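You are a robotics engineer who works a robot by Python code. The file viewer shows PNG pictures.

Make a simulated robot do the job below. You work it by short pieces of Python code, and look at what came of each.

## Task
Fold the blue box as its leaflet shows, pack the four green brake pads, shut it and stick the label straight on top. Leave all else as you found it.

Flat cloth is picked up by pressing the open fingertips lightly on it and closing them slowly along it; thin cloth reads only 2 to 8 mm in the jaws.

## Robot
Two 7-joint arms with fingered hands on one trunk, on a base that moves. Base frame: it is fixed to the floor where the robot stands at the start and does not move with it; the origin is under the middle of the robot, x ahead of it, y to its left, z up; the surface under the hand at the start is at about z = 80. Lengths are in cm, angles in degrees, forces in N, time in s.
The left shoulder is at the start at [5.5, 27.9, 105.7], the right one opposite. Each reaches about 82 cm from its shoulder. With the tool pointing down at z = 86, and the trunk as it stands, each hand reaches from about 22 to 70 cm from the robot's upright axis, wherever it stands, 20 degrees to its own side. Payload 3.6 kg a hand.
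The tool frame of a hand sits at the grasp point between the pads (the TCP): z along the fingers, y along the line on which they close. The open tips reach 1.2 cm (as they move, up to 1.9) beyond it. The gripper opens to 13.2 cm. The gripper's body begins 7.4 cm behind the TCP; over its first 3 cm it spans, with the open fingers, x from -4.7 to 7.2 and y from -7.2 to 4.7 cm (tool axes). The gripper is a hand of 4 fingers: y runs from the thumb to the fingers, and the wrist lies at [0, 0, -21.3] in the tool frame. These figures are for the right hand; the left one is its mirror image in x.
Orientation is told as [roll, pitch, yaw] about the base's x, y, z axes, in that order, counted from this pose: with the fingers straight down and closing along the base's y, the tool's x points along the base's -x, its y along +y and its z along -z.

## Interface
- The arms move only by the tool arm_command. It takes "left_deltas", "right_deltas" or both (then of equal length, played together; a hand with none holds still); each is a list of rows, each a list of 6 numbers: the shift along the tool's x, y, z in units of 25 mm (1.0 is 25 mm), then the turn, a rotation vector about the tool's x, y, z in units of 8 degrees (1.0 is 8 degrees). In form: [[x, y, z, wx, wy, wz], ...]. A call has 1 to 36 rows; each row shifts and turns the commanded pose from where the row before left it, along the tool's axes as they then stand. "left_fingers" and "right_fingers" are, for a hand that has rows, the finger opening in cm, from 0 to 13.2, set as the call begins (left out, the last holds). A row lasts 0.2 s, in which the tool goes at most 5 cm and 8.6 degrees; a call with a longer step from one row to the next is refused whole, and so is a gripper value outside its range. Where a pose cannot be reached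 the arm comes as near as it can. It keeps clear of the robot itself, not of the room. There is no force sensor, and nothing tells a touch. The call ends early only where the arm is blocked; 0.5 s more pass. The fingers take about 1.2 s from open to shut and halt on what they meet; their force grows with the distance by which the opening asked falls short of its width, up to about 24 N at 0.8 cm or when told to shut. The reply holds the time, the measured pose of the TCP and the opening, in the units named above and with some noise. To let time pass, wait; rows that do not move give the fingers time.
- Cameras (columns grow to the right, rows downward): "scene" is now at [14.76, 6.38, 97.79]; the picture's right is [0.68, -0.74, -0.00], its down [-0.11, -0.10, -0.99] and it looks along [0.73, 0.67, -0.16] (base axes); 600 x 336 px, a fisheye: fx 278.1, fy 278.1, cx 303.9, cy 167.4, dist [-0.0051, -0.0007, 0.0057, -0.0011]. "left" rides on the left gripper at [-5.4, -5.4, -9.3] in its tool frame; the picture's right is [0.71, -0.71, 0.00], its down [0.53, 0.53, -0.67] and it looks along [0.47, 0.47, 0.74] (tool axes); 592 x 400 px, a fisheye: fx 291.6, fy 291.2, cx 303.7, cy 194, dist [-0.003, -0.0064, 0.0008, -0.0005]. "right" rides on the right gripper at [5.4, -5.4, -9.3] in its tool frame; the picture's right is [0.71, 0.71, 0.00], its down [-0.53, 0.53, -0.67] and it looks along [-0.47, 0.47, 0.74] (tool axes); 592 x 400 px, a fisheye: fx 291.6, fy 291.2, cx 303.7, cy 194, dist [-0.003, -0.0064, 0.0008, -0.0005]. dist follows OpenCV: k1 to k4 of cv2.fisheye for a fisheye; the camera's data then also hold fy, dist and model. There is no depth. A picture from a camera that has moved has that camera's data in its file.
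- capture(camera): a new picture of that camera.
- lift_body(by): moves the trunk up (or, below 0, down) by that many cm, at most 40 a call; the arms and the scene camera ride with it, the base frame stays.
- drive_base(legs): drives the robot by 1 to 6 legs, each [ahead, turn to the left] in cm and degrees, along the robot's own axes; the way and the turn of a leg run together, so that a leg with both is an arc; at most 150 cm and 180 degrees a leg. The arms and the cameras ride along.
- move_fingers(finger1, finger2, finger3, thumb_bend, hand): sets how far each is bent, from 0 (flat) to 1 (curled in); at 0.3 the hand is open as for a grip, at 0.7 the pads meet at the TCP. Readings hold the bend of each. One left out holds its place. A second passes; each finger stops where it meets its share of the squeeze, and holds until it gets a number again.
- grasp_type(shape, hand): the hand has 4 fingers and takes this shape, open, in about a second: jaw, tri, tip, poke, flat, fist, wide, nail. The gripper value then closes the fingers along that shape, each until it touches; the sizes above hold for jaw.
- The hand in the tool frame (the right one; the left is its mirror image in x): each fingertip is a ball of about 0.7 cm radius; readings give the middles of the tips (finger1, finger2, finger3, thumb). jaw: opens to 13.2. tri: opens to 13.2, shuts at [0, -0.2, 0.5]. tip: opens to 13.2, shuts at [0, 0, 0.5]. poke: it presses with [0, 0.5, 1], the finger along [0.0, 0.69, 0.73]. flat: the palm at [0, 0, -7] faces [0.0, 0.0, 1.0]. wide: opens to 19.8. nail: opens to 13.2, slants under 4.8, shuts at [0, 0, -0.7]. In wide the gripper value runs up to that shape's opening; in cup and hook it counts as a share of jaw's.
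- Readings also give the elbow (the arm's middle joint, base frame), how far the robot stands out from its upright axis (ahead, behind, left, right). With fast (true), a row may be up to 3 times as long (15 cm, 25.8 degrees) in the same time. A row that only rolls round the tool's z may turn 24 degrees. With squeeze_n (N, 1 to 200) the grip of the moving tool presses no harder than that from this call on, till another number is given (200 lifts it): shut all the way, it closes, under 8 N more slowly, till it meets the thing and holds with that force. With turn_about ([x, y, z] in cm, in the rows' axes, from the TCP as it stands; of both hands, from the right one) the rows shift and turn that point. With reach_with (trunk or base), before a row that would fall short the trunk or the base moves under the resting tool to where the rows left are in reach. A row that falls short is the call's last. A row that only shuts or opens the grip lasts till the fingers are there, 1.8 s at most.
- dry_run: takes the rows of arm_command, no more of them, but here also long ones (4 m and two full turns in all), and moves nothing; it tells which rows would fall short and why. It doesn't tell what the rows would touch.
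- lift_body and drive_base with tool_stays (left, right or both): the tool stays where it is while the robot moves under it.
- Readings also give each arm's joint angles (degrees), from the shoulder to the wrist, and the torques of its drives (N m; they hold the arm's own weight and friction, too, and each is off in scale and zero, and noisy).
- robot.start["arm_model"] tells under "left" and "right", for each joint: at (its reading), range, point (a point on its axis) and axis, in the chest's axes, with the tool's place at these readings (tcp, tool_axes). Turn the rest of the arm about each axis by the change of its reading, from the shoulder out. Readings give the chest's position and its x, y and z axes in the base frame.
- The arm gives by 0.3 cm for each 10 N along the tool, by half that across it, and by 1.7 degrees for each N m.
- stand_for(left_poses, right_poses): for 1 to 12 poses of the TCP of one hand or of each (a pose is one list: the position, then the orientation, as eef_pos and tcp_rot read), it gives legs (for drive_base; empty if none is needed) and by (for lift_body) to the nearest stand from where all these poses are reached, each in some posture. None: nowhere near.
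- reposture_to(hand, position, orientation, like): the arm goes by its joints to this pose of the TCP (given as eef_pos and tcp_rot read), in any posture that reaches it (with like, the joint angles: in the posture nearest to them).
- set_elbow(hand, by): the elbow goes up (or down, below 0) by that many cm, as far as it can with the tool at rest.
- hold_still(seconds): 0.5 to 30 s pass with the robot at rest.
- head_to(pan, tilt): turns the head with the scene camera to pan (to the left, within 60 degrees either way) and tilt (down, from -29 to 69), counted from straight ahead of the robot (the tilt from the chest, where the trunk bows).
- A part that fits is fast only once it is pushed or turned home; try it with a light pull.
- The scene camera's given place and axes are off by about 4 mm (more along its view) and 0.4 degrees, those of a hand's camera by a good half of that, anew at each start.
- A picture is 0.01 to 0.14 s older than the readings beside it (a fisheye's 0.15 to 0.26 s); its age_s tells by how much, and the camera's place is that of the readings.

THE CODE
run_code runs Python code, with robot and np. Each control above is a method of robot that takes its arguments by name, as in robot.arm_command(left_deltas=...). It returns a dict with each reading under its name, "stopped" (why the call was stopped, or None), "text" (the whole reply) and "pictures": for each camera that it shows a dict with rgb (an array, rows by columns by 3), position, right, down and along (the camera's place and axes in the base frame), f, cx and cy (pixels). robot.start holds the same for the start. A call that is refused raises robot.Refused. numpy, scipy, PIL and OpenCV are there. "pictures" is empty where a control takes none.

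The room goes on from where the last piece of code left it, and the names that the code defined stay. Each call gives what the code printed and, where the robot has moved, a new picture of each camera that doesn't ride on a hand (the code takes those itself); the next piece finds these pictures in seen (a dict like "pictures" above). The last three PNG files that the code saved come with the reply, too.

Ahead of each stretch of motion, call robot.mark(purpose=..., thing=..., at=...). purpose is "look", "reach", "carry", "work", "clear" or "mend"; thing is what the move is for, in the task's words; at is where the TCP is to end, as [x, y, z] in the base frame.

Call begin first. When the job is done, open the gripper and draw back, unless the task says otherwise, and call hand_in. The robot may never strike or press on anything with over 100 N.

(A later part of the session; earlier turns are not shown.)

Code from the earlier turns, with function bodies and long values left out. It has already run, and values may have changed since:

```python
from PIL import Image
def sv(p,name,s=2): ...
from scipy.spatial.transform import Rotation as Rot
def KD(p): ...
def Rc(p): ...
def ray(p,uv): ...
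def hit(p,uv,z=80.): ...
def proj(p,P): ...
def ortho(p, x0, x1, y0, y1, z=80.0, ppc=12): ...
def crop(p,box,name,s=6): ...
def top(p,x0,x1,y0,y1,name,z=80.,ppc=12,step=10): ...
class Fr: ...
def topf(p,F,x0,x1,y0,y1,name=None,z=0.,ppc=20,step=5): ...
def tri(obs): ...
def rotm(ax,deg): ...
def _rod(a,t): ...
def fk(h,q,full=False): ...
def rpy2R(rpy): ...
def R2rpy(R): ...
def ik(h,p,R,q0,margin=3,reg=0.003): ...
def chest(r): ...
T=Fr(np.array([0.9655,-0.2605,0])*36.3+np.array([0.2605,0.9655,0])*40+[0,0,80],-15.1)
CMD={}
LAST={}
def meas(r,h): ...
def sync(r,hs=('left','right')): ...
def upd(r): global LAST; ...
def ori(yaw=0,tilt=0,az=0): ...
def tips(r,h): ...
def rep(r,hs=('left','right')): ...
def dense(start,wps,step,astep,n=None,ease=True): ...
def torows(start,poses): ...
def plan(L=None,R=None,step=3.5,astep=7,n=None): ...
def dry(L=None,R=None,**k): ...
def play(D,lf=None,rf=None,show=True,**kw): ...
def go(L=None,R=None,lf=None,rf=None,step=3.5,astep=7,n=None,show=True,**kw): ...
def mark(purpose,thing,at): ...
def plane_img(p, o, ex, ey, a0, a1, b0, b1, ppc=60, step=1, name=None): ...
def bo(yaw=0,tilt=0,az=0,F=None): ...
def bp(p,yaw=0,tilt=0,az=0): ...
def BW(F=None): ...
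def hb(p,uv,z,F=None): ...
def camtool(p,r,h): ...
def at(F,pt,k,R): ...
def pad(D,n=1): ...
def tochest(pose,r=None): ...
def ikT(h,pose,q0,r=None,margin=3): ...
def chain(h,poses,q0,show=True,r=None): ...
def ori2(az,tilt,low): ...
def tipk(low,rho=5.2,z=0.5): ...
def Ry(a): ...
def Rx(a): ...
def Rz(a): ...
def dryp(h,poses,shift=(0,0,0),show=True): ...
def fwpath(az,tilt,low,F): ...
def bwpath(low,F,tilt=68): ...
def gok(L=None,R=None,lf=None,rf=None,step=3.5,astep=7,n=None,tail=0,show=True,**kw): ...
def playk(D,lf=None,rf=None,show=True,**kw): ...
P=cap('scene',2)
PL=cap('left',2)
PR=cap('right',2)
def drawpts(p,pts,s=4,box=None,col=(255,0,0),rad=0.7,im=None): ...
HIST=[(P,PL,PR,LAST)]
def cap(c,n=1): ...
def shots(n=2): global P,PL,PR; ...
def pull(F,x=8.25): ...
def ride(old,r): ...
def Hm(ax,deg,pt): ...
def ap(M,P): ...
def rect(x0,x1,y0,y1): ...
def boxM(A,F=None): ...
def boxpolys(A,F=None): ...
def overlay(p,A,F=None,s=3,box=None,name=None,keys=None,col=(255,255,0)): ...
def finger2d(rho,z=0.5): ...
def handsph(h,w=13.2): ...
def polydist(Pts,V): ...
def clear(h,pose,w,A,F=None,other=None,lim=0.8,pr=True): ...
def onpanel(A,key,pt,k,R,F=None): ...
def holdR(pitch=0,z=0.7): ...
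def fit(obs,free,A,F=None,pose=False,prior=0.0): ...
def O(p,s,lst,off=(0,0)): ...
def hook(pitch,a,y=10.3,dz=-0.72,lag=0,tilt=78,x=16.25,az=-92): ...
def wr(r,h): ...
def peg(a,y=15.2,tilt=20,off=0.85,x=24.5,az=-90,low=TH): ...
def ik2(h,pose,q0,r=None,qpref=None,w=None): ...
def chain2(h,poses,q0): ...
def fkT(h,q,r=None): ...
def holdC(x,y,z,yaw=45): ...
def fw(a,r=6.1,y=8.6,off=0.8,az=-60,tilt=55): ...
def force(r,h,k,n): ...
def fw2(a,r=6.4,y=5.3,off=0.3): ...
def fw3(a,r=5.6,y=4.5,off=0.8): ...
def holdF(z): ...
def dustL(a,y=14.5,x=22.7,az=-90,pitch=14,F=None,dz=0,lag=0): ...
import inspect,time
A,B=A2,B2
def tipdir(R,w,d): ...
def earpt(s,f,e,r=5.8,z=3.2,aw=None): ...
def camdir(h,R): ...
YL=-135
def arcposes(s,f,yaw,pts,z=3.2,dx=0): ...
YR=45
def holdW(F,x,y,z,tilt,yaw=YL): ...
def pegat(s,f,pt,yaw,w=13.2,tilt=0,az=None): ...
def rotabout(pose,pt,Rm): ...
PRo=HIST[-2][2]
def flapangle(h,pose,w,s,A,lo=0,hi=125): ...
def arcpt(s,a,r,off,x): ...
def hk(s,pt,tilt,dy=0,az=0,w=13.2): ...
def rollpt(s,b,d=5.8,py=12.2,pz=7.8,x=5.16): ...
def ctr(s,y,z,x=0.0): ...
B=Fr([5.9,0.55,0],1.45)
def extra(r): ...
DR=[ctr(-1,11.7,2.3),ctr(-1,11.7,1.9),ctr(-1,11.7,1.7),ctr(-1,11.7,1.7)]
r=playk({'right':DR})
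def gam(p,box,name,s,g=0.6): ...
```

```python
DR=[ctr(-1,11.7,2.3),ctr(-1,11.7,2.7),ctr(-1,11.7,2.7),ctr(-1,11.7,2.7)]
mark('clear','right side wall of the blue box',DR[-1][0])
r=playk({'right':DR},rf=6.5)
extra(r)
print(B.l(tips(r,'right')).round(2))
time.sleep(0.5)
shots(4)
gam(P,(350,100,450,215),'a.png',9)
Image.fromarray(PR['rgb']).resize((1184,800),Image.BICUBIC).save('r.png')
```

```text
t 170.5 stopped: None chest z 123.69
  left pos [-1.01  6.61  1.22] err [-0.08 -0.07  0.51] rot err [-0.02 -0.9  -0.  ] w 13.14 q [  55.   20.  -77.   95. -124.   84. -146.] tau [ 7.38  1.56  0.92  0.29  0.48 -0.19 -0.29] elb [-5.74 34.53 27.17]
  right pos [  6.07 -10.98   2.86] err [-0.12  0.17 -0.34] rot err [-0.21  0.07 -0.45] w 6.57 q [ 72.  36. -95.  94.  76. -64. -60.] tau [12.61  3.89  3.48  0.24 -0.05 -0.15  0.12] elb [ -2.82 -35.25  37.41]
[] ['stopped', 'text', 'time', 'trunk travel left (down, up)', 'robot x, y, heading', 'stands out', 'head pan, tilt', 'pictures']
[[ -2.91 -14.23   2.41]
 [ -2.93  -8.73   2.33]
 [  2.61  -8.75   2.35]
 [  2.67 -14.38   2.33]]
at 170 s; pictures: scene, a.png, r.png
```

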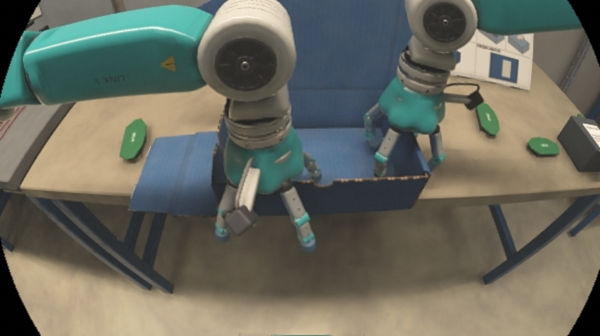

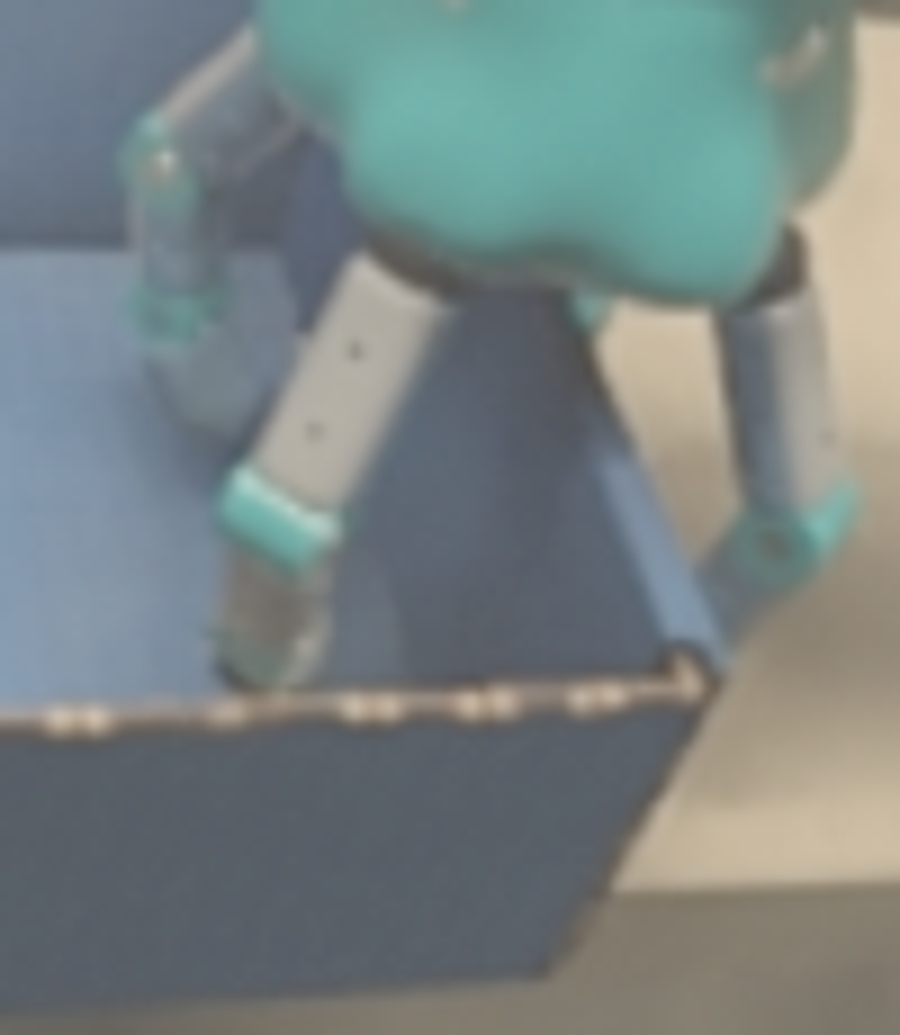

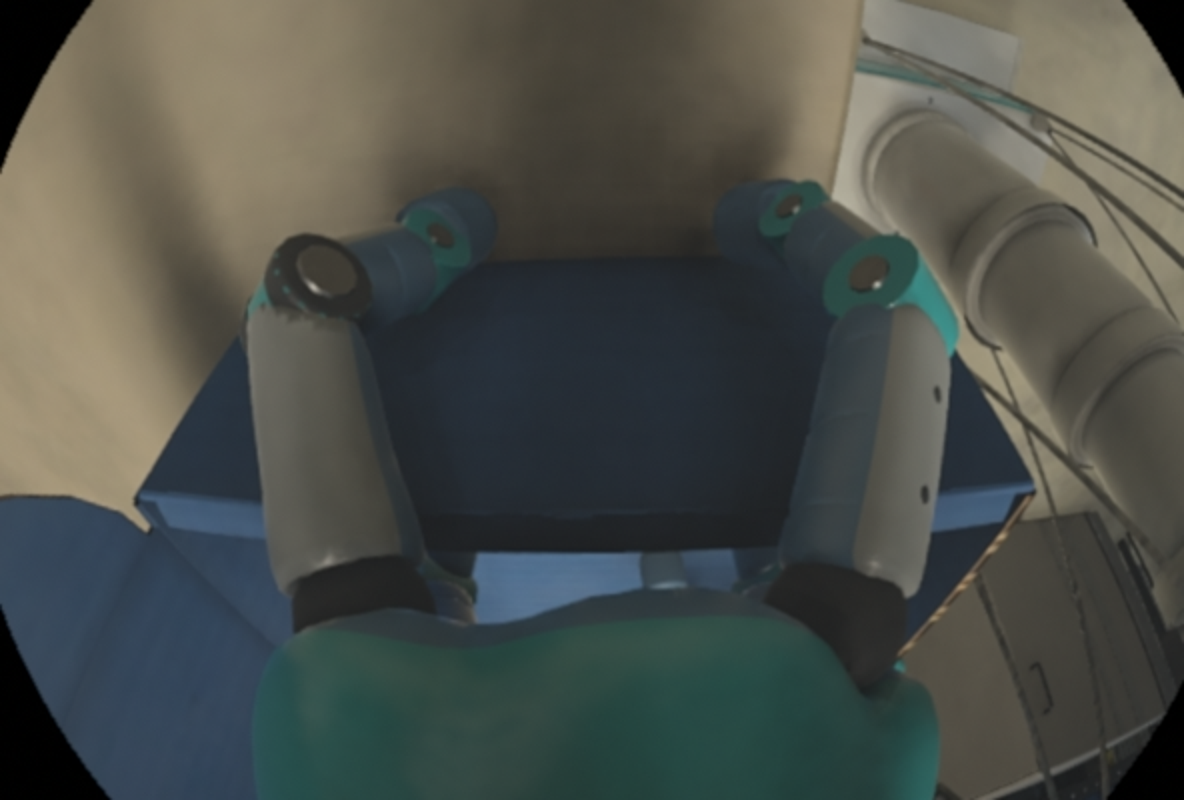

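```python
A.update(outR=90,topR=88,inR=92,beR=90,feR=90,back=88,front=87)
def hk(s,pt,tilt,dy=0,az=0,w=13.2):
    y0=(YR if s<0 else YL); k=tipdir(ori(y0),w,[1,-s,0]); return at(B,pt,k,ori(y0+s*dy,tilt,-s*az))
q0=LAST['left_joint angles']; print(q0)
for tilt,az,dy in ((40,0,14),(42,30,20),(45,45,22),(45,60,20),(48,75,14),(45,90,6)):
    p=hk(1,[-5.9,25,-2.3],tilt,dy,az); print(tilt,az,dy,'tips',B.l(np.array([[7.3,0,.5],[0,7.3,.5],[-7.3,0,.5],[0,-7.3,.5]])@p[1].T+p[0]).round(1).tolist())
    chain2('left',[holdC(-5,20,10,YL),p],q0); clear('left',p,13.2,A,B,lim=0.6)
    Wt=[holdC(-6.5,6.5,10,YL-7),holdC(-7,20,9,YL),hk(1,[-9,25,1.5],tilt*0.7,dy,az),p]
    dryp('left',dense(CMD['left'],Wt,3,7,24))
```

```text
[54.6, 20.1, -77.4, 94.9, -123.5, 84.4, -146.0]
40 0 14 tips [[-7.8, 35.0, -3.9], [-5.9, 25.0, -2.3], [-13.6, 22.5, -8.7], [-15.5, 32.5, -10.3]]
    [  77.   50.  -95.  117. -104.   67. -138.] err 0.00 elb [-5. 46. 43.]
    [  73.   17. -147.  115. -164.   82.  -49.] err 3.71 elb [-2. 32. 34.]
   TABLE/f2dist:0.0 inL/f2mid:0.0 inL/f2dist:0.4
left hand would fall short: row 20, 21, 22, 23, 24 (row 20: joint 5 at its end (1 is at the shoulder); short by 1.8 cm and 4.0 degrees; another posture of the arm reaches the last pose; with reach_with the robot looks for a place from which the rows are in reach)
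42 30 20 tips [[-7.7, 33.7, -7.6], [-5.9, 25.0, -2.3], [-14.1, 20.6, -6.7], [-15.9, 29.3, -12.0]]
    [  77.   50.  -95.  117. -104.   67. -138.] err 0.00 elb [-5. 46. 43.]
    [ -20.   36.  -30.  112. -164.   34. -169.] err 0.00 elb [-42.  48.  19.]
   TABLE/f2dist:0.0 inL/f2mid:0.1 inL/f2dist:0.4
every row is in reach
45 45 22 tips [[-7.8, 32.6, -9.0], [-5.9, 25.0, -2.3], [-14.6, 20.3, -5.2], [-16.5, 27.9, -11.9]]
    [  77.   50.  -95.  117. -104.   67. -138.] err 0.00 elb [-5. 46. 43.]
    [  -8.   52.  -46.  109. -155.   20. -152.] err 0.00 elb [-36.  54.  23.]
   TABLE/f2dist:0.0 inL/f2mid:0.2 inL/f2dist:0.5
every row is in reach
45 60 20 tips [[-7.9, 32.1, -9.5], [-5.9, 25.0, -2.3], [-15.3, 21.0, -3.6], [-17.4, 28.1, -10.8]]
    [  77.   50.  -95.  117. -104.   67. -138.] err 0.00 elb [-5. 46. 43.]
    [  12.   63.  -69.  106. -141.    8. -147.] err 0.00 elb [-27.  57.  28.]
   TABLE/f2dist:0.0 inL/f2mid:-0.0 inL/f2prox:0.3 TABLE/f2mid:0.5 inL/f2dist:0.5
every row is in reach
48 75 14 tips [[-7.5, 31.7, -10.0], [-5.9, 25.0, -2.3], [-15.9, 22.4, -2.4], [-17.5, 29.2, -10.1]]
    [  77.   50.  -95.  117. -104.   67. -138.] err 0.00 elb [-5. 46. 43.]
    [  43.   64. -109.   99. -134.  -14. -138.] err 0.00 elb [-17.  56.  34.]
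   TABLE/f2dist:0.0 inL/f2mid:0.0 inL/f2prox:-0.0 TABLE/f2mid:0.3 inL/f2dist:0.5
every row is in reach
45 90 6 tips [[-7.0, 32.3, -9.6], [-5.9, 25.0, -2.3], [-16.2, 24.2, -1.5], [-17.2, 31.5, -8.8]]
    [  77.   50.  -95.  117. -104.   67. -138.] err 0.00 elb [-5. 46. 43.]
    [  62.   58. -132.   95. -142.  -24. -122.] err 0.00 elb [-10.  52.  37.]
   inL/f2mid:-0.2 inL/f2prox:-0.1 TABLE/f2dist:0.0 TABLE/f2mid:-0.0 inL/f2dist:0.5
every row is in reach
at 170 s; pictures: scene
```

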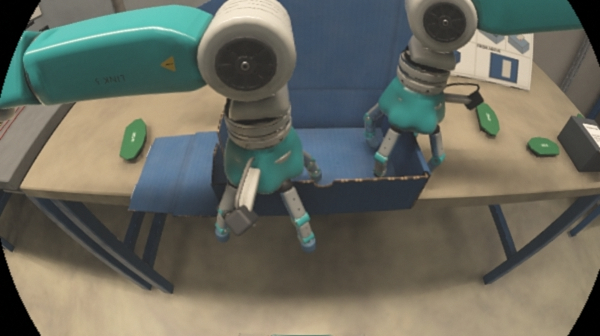

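```python
CMD['right']=(CMD['right'][0]+[-0.15,0,-0.4],Rot.from_rotvec(np.radians([-0.3,0.15,-0.5])).as_matrix()@CMD['right'][1])
AZ=50; DY=15
WL=[holdC(-6.9,6.1,4,YL-6),holdC(-6.9,6.5,9.7,YL-4),hk(1,[-3.5,14,9.4],8,3,AZ),hk(1,[-7.2,22.5,5.5],24,9,AZ),hk(1,[-9.0,24.9,1.8],36,13,AZ),hk(1,[-9.1,25,-1.7],44,DY,AZ),hk(1,[-7.9,25,-2.5],45,DY,AZ),hk(1,[-6.1,25,-2.4],45,DY,AZ)]
DL=plan(L=WL,step=2.8)['left']; n=len(DL)
WR=[holdC(0,-11.8,5.5),holdC(0,-11.5,9.6),holdC(0.1,-8,9.8),holdC(0.2,-5.2,8.6),holdC(0.2,-4.8,5),holdC(0.2,-4.8,1.8)]
DR=dense(CMD['right'],WR,3,7,n-3)+dense(WR[-1],[holdC(0.2,-4.8,0.25)],1,7,3)
for i,(a,b) in enumerate(zip(DL,DR)):
    o=clear('left',a,13.2,A,B,other=('right',b,13.2),lim=0.5,pr=False); o2=clear('right',b,13.2,A,B,lim=0.5,pr=False)
    print(B.l(a[0]).round(1),B.l(b[0]).round(1),[(float(x),y,str(z)) for x,y,z in o[:2]],'|',[(float(x),y,str(z)) for x,y,z in o2[:2]])
LIFTL=[(3,12.6,2.3,-5.9,45,15,50),(10,12.6,2.2,-5.85,45,15,50),(18,12.6,2.0,-5.7,44,12,47),(28,12.7,2.0,-4.8,40,8,42),(38,12.8,2.0,-3.5,33,4,38),(48,12.9,2.0,-1.8,25,1,35),(57,13.0,1.9,0.3,16,0,35),(65,13.2,1.6,2.8,8,0,35),(72,13.4,1.3,4.6,2,0,35),(80,13.5,1.0,5.16,0,0,35),(88,13.5,0.8,5.16,0,0,35)]
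WB=[hk(1,arcpt(1,a,r_,off,x),t,dy,az) for a,r_,off,x,t,dy,az in LIFTL]
for l,p in zip(LIFTL,WB):
    fa=flapangle('left',p,13.2,1,A); print(l[0],fa,end='')
    clear('left',p,13.2,{**A,'outL':fa[0]+1},B,other=('right',DR[-1],13.2),lim=0.6)
print(dryp('left',dense(CMD['left'],WL+WB+[hk(1,rollpt(1,b),0) for b in (30,60,100)]+[ctr(1,10,5),ctr(1,11.9,2.5)],3,7,36)))
```

```text
[-6.9  6.1  3.3] [ -0.1 -11.8   4.2] [] | []
[-6.9  6.2  6. ] [ -0.  -11.8   5.7] [] | []
[-6.9  6.4  8.6] [  0.  -11.7   7.1] [] | []
[-7.2  8.   9.6] [  0.  -11.6   8.6] [] | []
[-7.6 10.6  9.4] [  0.  -11.1   9.6] [] | []
[-8.  13.3  9.3] [ 0.1 -9.7  9.7] [] | []
[-8.4 15.9  9.1] [ 0.1 -8.2  9.8] [] | []
[-8.9 18.5  8.9] [ 0.1 -6.9  9.3] [] | [(0.5, 'topR', 'f1dist'), (0.5, 'topR', 'thdist')]
[-9.8 20.5  7.6] [ 0.2 -5.6  8.8] [] | [(0.3, 'inR', 'f1dist'), (0.3, 'inR', 'thdist')]
[-10.8  22.5   6.2] [ 0.2 -5.1  7.6] [] | []
[-11.8  24.4   4.7] [ 0.2 -4.9  6.1] [] | []
[-12.8  26.3   3.2] [ 0.2 -4.8  4.7] [] | []
[-13.6  27.2   0.8] [ 0.2 -4.8  3.2] [] | []
[-14.4  27.9  -1.6] [ 0.2 -4.8  1.8] [] | [(0.4, 'base', 'f1dist'), (0.4, 'base', 'f2dist')]
[-14.5  27.7  -4.2] [ 0.2 -4.8  1.3] [] | [(-0.1, 'base', 'f1dist'), (-0.1, 'base', 'f2dist')]
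[-13.8  27.4  -6.5] [ 0.2 -4.8  0.8] [] | [(-0.6, 'base', 'f1dist'), (-0.6, 'base', 'f2dist')]
[-11.4  27.4  -6.9] [ 0.2 -4.8  0.2] [(0.2, 'TABLE', 'f2dist'), (0.3, 'inL', 'f2mid')] | [(-0.7, 'TABLE', 'f1dist'), (-0.7, 'TABLE', 'f2dist')]
3 (np.float64(2.0), 'in', 'f2mid', array([-7.4, 26.5, -0.2]))   TABLE/f2dist:0.0 inL/f2mid:0.2 inL/f2dist:0.4 inL/f2prox:0.5
10 (np.float64(8.0), 'in', 'f2mid', array([-7.3, 26.6,  1.4]))   TABLE/f2dist:-0.0 inL/f2mid:0.0 inL/f2dist:0.2 inL/f2prox:0.5
18 (np.float64(16.0), 'in', 'f2mid', array([-7.2, 26.4,  3.4]))   inL/f2mid:0.0 inL/f2dist:0.1 TABLE/f3dist:0.5 inL/f2prox:0.5
28 (np.float64(26.0), 'in', 'f2mid', array([-5.6, 25.2,  5.5]))   TABLE/f3dist:-0.7 TABLE/f3mid:0.0 inL/f2mid:0.1 inL/f2dist:0.2 inL/f2prox:0.3
38 (np.float64(36.0), 'in', 'f2mid', array([-4.2, 24.2,  7.8]))   inL/f2mid:0.1 inL/f2dist:0.2 inL/f2prox:0.4
48 (np.float64(46.0), 'in', 'f2mid', array([-2.3, 22.9,  9.8]))   inL/f2mid:0.2 inL/f2dist:0.3
57 (np.float64(55.0), 'in', 'f2mid', array([-0.1, 21.3, 11.5]))   inL/f2mid:0.1 inL/f2dist:0.2
65 (np.float64(64.0), 'in', 'f2mid', array([ 2.6, 19.5, 13. ]))   inL/f2mid:0.2 inL/f2dist:0.3
72 (np.float64(72.0), 'in', 'f2mid', array([ 4.6, 17.8, 14. ]))   inL/f2mid:0.2 inL/f1mid:0.3 inL/f2dist:0.3 inL/f1dist:0.4
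80 (np.float64(80.0), 'in', 'f1mid', array([-5.2, 15.7, 14.8]))   inL/f1mid:0.1 inL/f2mid:0.1 inL/f1dist:0.2 inL/f2dist:0.2
88 (np.float64(88.0), 'in', 'f1mid', array([-5.2, 13.7, 15.2]))   inL/f1mid:0.1 inL/f2mid:0.1 inL/f1dist:0.2 inL/f2dist:0.2
every row is in reach
True
at 170 s; pictures: scene
```

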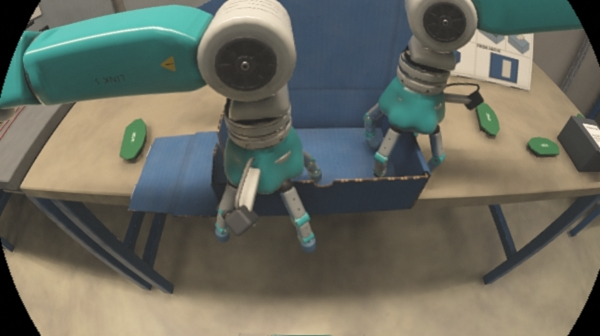

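```python
LIFTL=[(4,12.6,2.3,-5.95,45,15,50),(11,12.6,2.1,-5.9,45,15,49),(19,12.6,1.9,-5.8,44,15,46),(29,12.7,1.9,-5.4,39,15,41),(39,12.8,1.9,-3.9,32,8,36),(49,12.9,1.9,-1.9,24,2,35),(58,13.0,1.8,0.3,16,0,35),(66,13.2,1.6,2.8,8,0,35),(73,13.4,1.3,4.6,2,0,35),(80,13.5,1.0,5.16,0,0,35),(88,13.5,0.8,5.16,0,0,35)]
WB=[hk(1,arcpt(1,a,r_,off,x),t,dy,az) for a,r_,off,x,t,dy,az in LIFTL]
for p in dense(WB[0],WB[1:7],1,7,16):
    o=[q for q in clear('left',p,13.2,A,B,lim=0.8,pr=False) if q[1]=='TABLE']
    if o: print(B.l(p[0]).round(1),[(float(x),y,str(z)) for x,y,z in o[:3]])
WR=[holdC(0,-11.8,5.5),holdC(0,-11.5,10.0),holdC(0.1,-8,10.3),holdC(0.2,-4.9,9.4),holdC(0.2,-4.6,6),holdC(0.2,-4.6,1.9)]
DR=dense(CMD['right'],WR,3,7,n-3)+dense(WR[-1],[holdC(0.2,-4.6,0.3)],1,7,3)
mark('reach','left side wall of the blue box',WL[-1][0])
r=playk(pad({'left':DL,'right':DR},1),rf=13.2)
shots(3)
overlay(P,A,B,2,name='s.png')
overlay(PR,A,B,2,name='r.png')
crop(P,(110,90,290,270),'a.png',6)
```

```text
[-11.2  27.5  -4.8] [(0.1, 'TABLE', 'f2dist')]
[-11.1  27.5  -3.7] [(0.4, 'TABLE', 'f2dist')]
[-10.2  27.3   1.3] [(0.4, 'TABLE', 'f3dist')]
t 174.6 stopped: None chest z 123.77
  left pos [-6.43 27.53 -6.94] err [-0.28 -0.1  -0.04] rot err [ 0.03  1.29 -0.46] w 13.13 q [   2.   59.  -59.  108. -157.   14. -145.] tau [ 3.51  8.48  2.79  3.99 -0.03 -0.27 -0.07] elb [-31.    56.74  25.89]
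  right pos [ 6.38 -3.91  1.22] err [0.16 0.14 0.92] rot err [ 0.08 -0.21  0.05] w 13.23 q [ 72.  24. -95.  83.  76. -64. -59.] tau [ 6.29  0.64 -1.07 -0.7  -0.21  0.71  0.12] elb [ -1.54 -28.55  35.98]
at 175 s; pictures: scene, s.png, r.png, a.png
```

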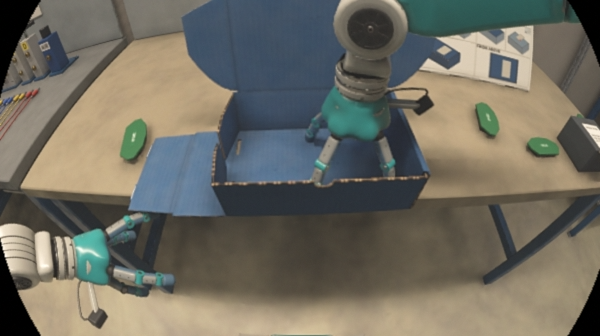

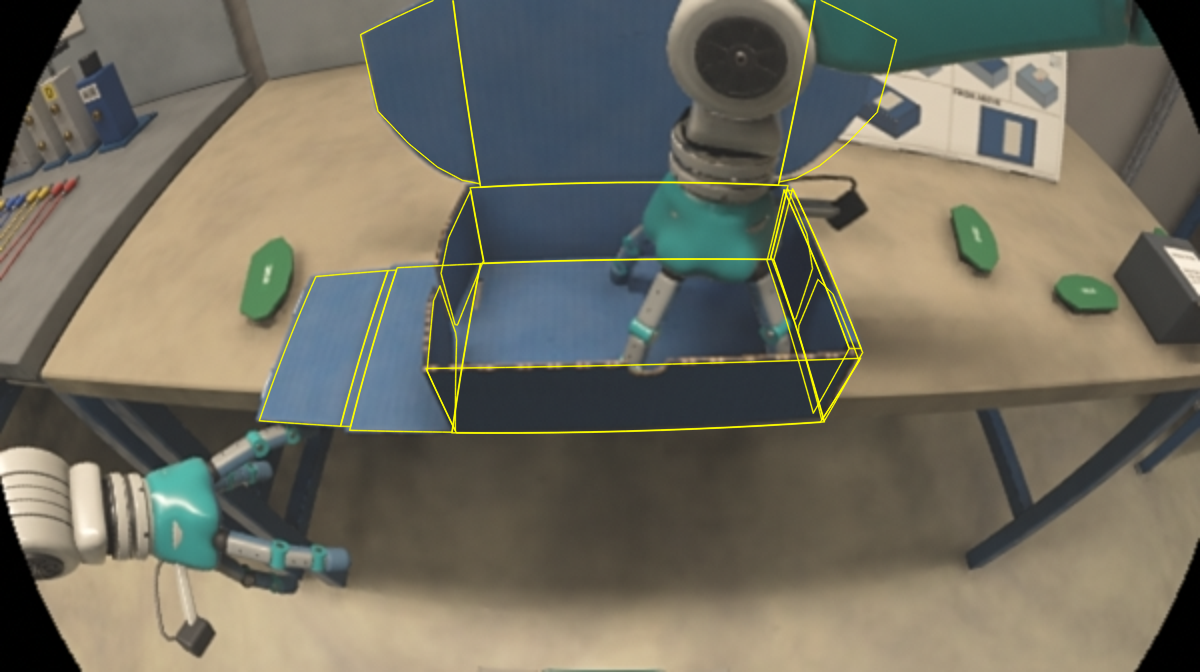

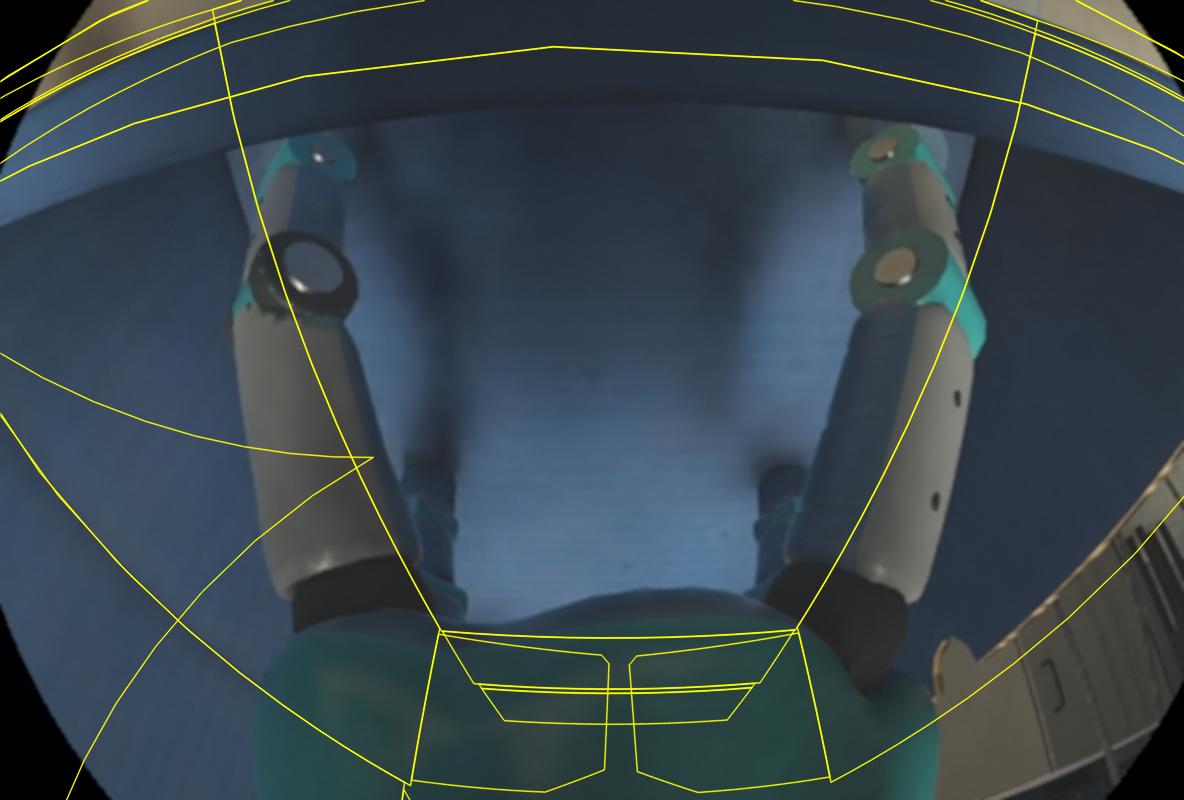

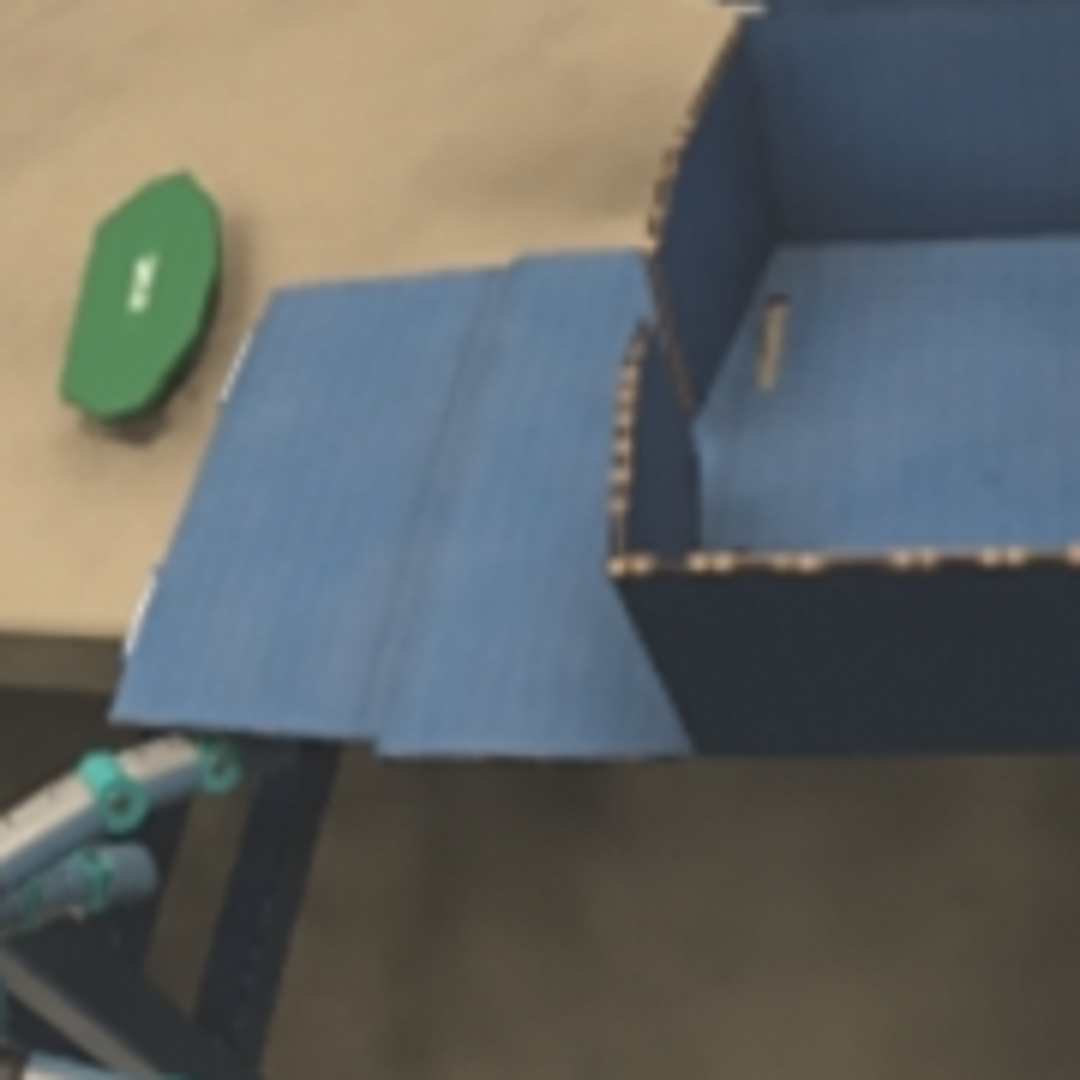

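```python
ob=O(P,6,[((275,290),'inL',(7.55,27.8)),((110,720),'inL',(-7.55,27.8)),((515,258),'outL',(8.05,19.85)),((378,755),'outL',(-8.05,19.85)),((612,570),'front',(-15.6,12.1)),((692,418),'beL',(8.5,19.7)),((762,8),'dustL',(15.8,11.3)),((645,325),'feL',(-13.8,19.85))],(110,90))+O(P,2,[((820,419),'base',(-8.1,-12.4)),((860,351),'outR',(-8.05,-19.85))])
A2,B2=fit(ob,['front','back','beL','feL'],A,B,pose=True,prior=0.02)
A,B=A2,Fr([B2.o[0]+0.1,B2.o[1]-0.1,0],B2.a)
sync(LAST,['left'])
print(B.l(tips(LAST,'left')).round(2), tips(LAST,'left')[1].round(2))
WB=[hk(1,arcpt(1,a,r_,off,x),t,dy,az) for a,r_,off,x,t,dy,az in LIFTL]
print([ (p[0]+p[1]@[0,7.3,.5]).round(2).tolist() for p in WB[:4]])
```

```text
{'front': 86.6, 'back': 83.8, 'beL': 81.7, 'feL': 83.1} [5.98 0.85] 1.9 res [0.6 1.1 1.5 0.4 1.1 0.6 1.4 1.1 0.5 1. ]
[[-15.53  21.19  -5.43]
 [ -6.44  24.7   -2.64]
 [ -7.3   32.58  -9.1 ]
 [-16.54  29.12 -12.02]] [-1.18 25.22 -2.64]
[[-0.7, 25.67, -1.32], [-0.65, 25.71, 0.44], [-0.55, 25.47, 2.41], [-0.13, 24.98, 4.6]]
at 175 s; pictures: none, as the robot has not moved
```

```python
w00=hk(1,[-5.98,25,-2.3],45,15,50)
D={'left':[w00]+dense(w00,WB[:3],1,7,4)+dense(WB[2],WB[3:],2.0,6,14)}
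mark('work','left side wall of the blue box',WB[-1][0])
r=playk(pad(D,1))
shots(3)
A.update(outL=88,beL=89,feL=89)
overlay(P,A,B,2,name='s.png')
crop(P,(130,20,330,230),'a.png',5)
Image.fromarray(PL['rgb']).resize((1184,800),Image.BICUBIC).save('l.png')
```

```text
t 178.9 stopped: None chest z 123.63
  left pos [ 5.42 19.77 14.01] err [-0.03  0.2  -0.05] rot err [0.   0.   0.38] w 13.15 q [  56.   43.  -58.  109. -110.   96. -152.] tau [13.08  4.82  4.55  2.34  0.03 -0.2  -0.18] elb [-6.32 45.97 33.18]
  right pos [ 6.38 -3.91  1.24] err [0.16 0.14 0.94] rot err [ 0.   -0.14  0.05] w 13.21 q [ 72.  24. -95.  83.  76. -65. -58.] tau [ 5.65  0.74 -0.46 -0.27 -0.26  0.95  0.05] elb [ -1.54 -28.55  35.98]
at 179 s; pictures: scene, s.png, a.png, l.png
```

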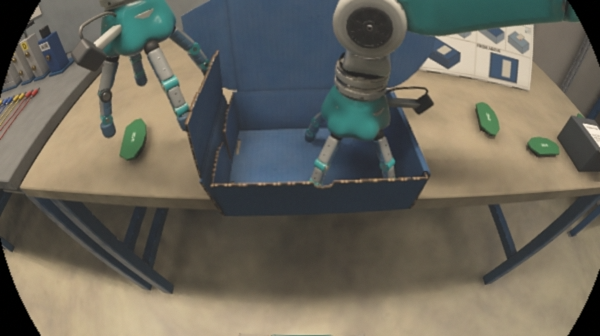

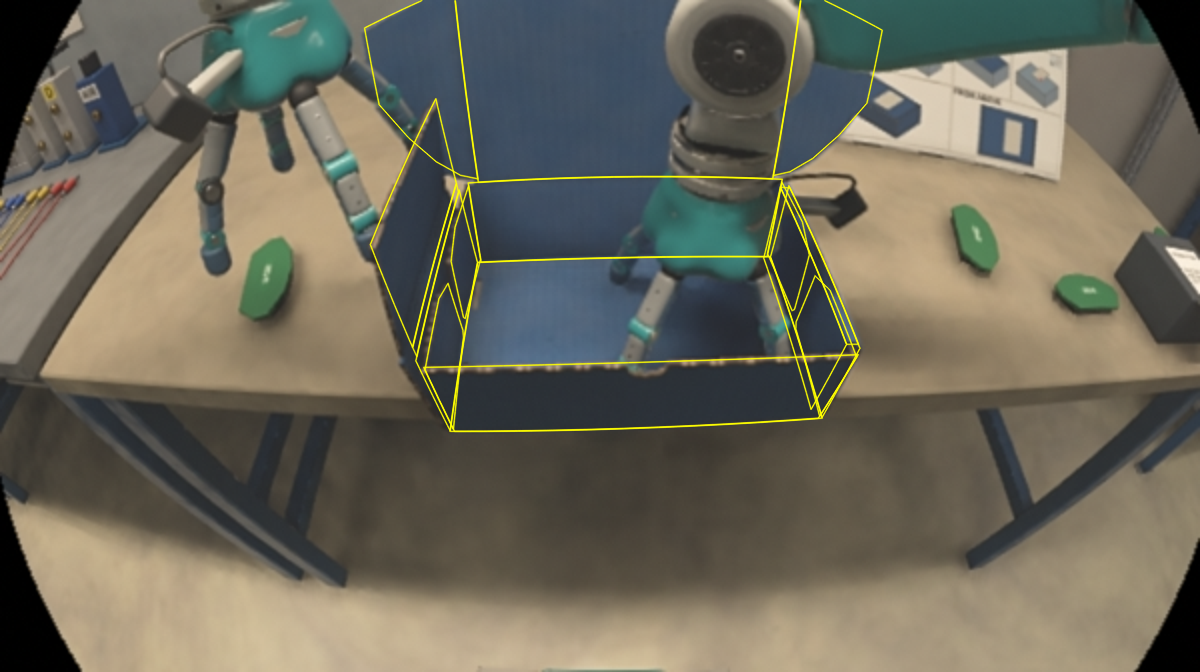

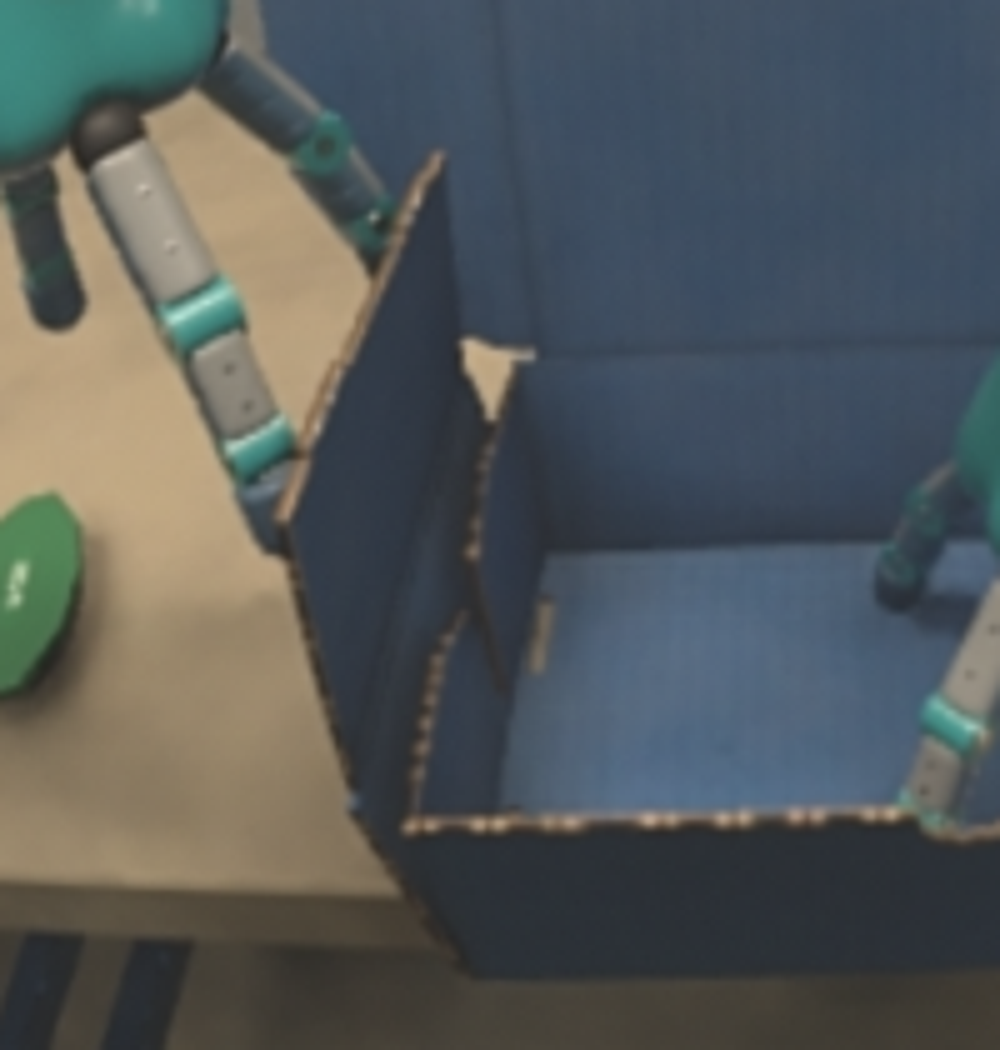

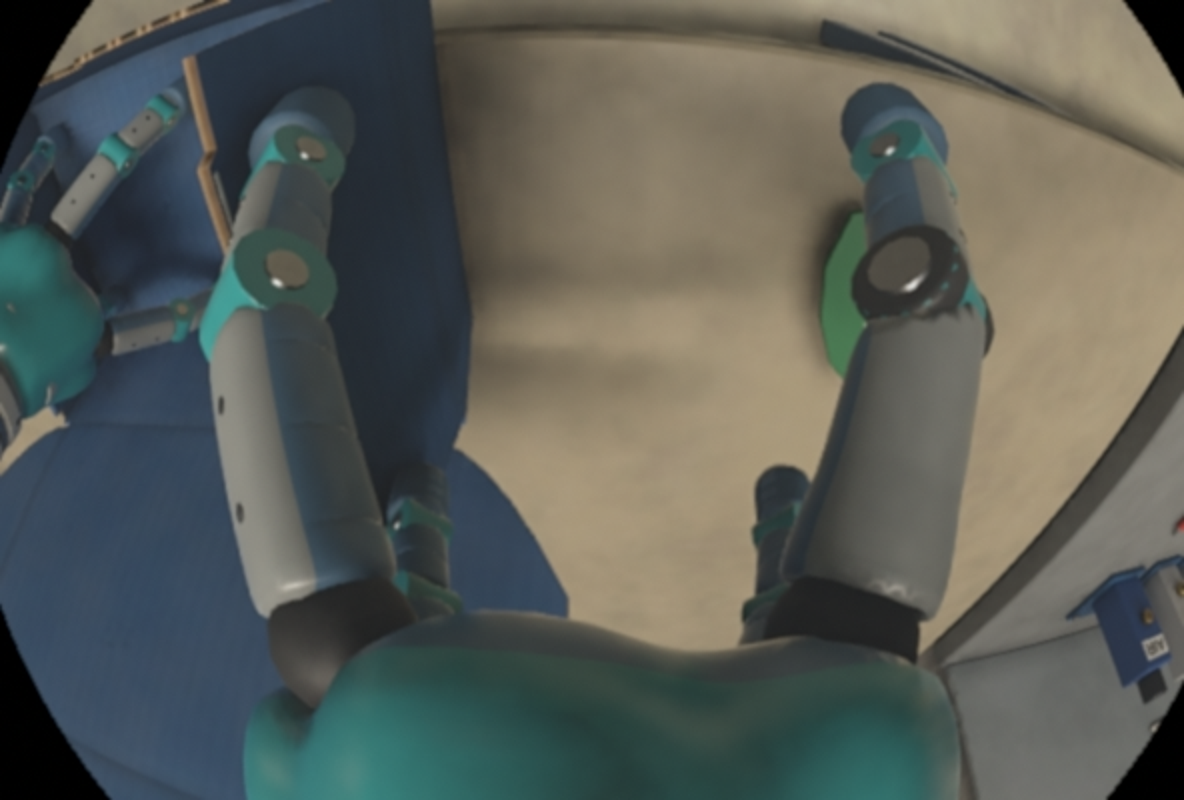

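```python
WC=[hk(1,rollpt(1,b),0) for b in (10,20,30,40,50)]+[hk(1,rollpt(1,b,d=5.9,py=12.1,pz=7.75),0) for b in (60,70,80,90,100)]
for p in WC[-3:]: clear('left',p,13.2,{**A,'outL':90,'topL':60,'inL':60},B,other=('right',CMD['right'],13.2),lim=0.3)
mark('work','inner panel of the left side wall',WC[-1][0])
r=gok(L=WC,step=1.25,tail=1)
shots(3)
A.update(outL=90,topL=55,inL=42)
overlay(P,A,B,2,name='s.png',keys=['outL','topL','inL','back','front'])
crop(P,(130,20,330,230),'a.png',5)
Image.fromarray(PR['rgb']).resize((1184,800),Image.BICUBIC).save('r.png')
```

```text
t 181.4 stopped: None chest z 123.63
  left pos [ 5.59 12.32  8.  ] err [-0.12  0.26  0.01] rot err [-0.28 -0.01  0.18] w 13.08 q [  57.   29.  -66.   97. -117.   91. -150.] tau [12.47  3.08  3.58  2.51  0.1   0.17 -0.09] elb [-5.04 39.03 30.21]
  right pos [ 6.37 -3.91  1.24] err [0.15 0.13 0.94] rot err [0.   0.   0.05] w 13.07 q [ 72.  23. -95.  83.  76. -65. -59.] tau [ 5.73  0.53 -1.21 -0.98 -0.44  0.8   0.15] elb [ -1.95 -28.5   36.03]
at 181 s; pictures: scene, s.png, a.png, r.png
```

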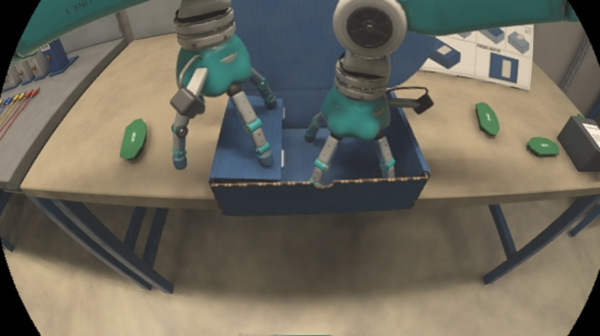

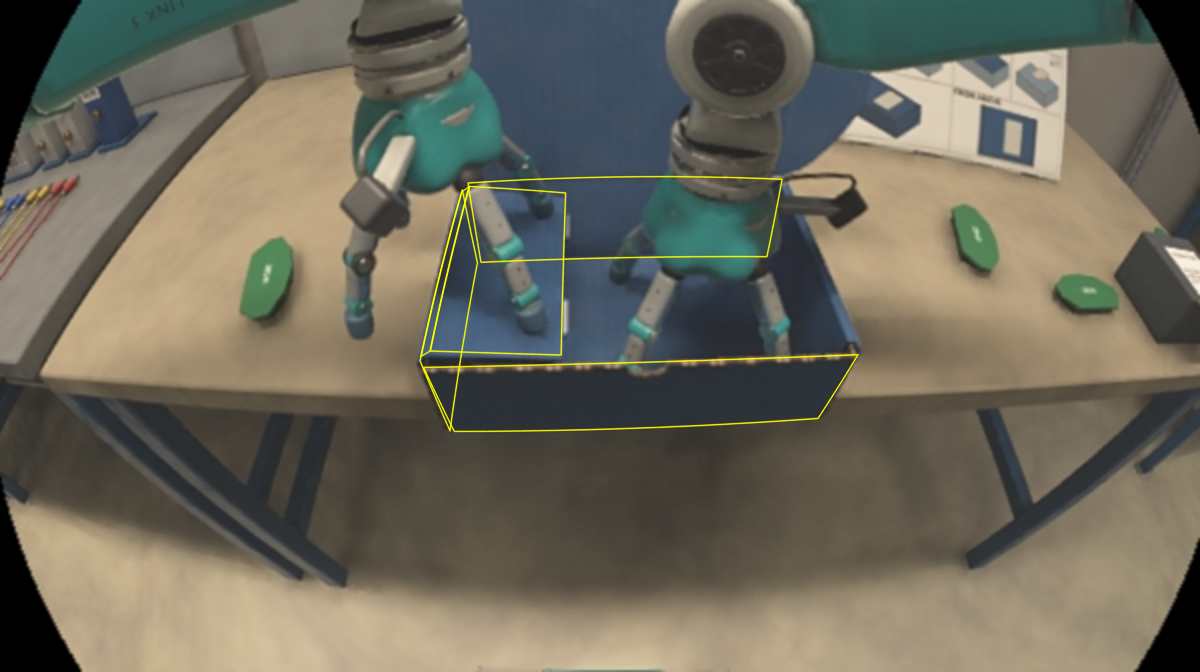

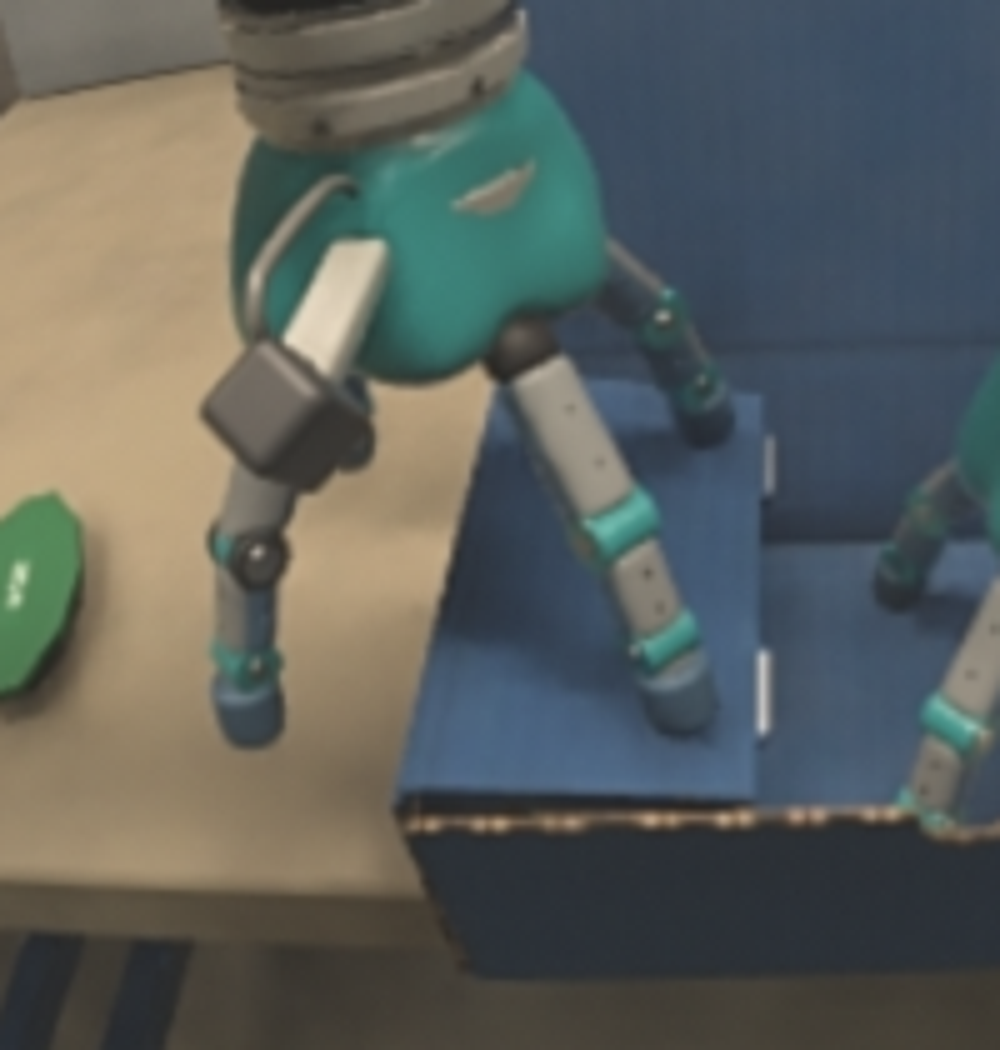

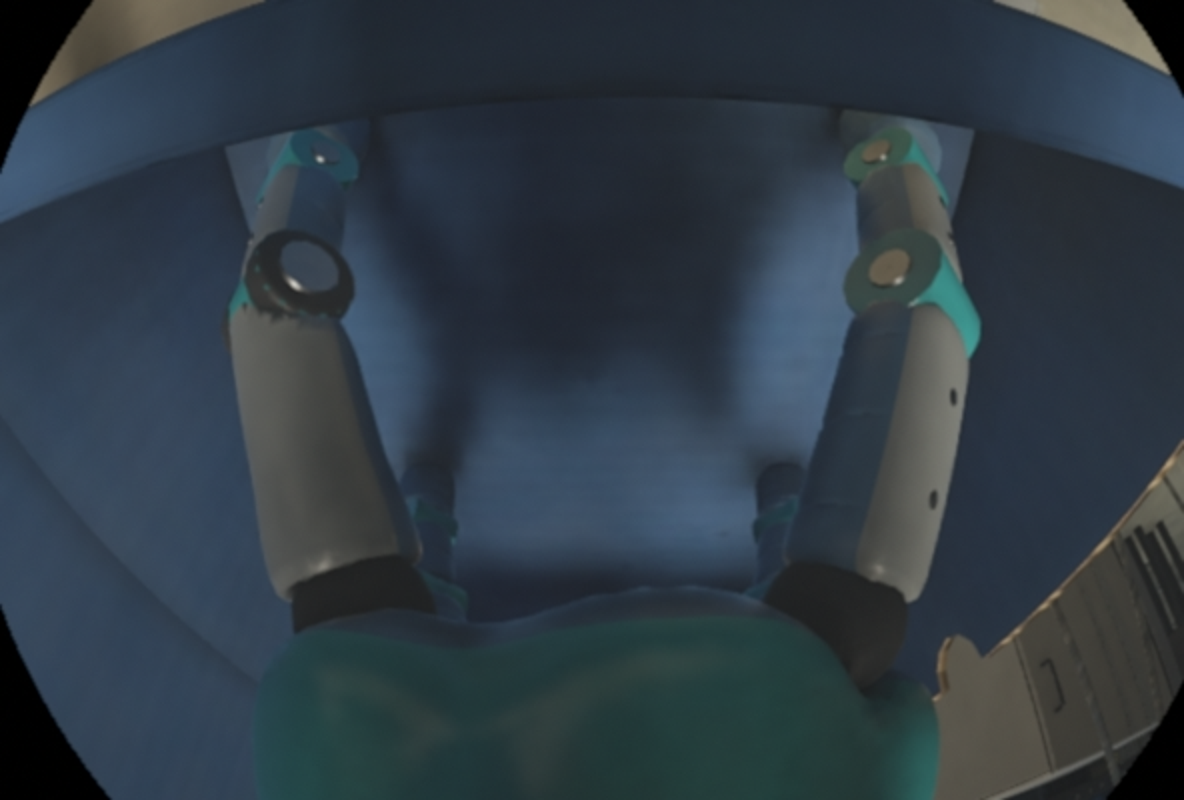

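```python
DL=[ctr(1,10.0,7.2),ctr(1,9.8,6.7),ctr(1,9.9,6.2),ctr(1,10.1,5.6),ctr(1,10.2,5.5),ctr(1,10.3,5.4),ctr(1,10.3,5.4)]
mark('work','inner panel of the left side wall',DL[-1][0])
r=playk({'left':DL},lf=8.2)
print(B.l(tips(r,'left')).round(2))
time.sleep(0.5)
shots(1)
crop(P,(130,20,330,230),'a.png',5)
Image.fromarray(PL['rgb']).resize((1184,800),Image.BICUBIC).save('l.png')
```

```text
t 183.3 stopped: None chest z 123.71
  left pos [ 5.73 11.13  5.86] err [-0.01  0.09 -0.04] rot err [-0.14 -0.01  0.28] w 7.7 q [  55.   26.  -66.   93. -120.   89. -151.] tau [13.15  2.75  3.52  2.21  0.05  0.28 -0.12] elb [-5.62 37.95 29.18]
  right pos [ 6.36 -3.89  1.25] err [0.14 0.15 0.95] rot err [ 0.15 -0.14  0.05] w 13.06 q [ 72.  23. -95.  83.  76. -64. -59.] tau [ 6.02  0.44 -1.25 -1.06 -0.47  0.53  0.11] elb [ -1.57 -28.34  35.63]
[[-3.2   7.18  5.26]
 [ 3.21  7.2   5.42]
 [ 3.22 13.69  5.31]
 [-3.18 13.58  5.29]]
at 184 s; pictures: scene, a.png, l.png
```

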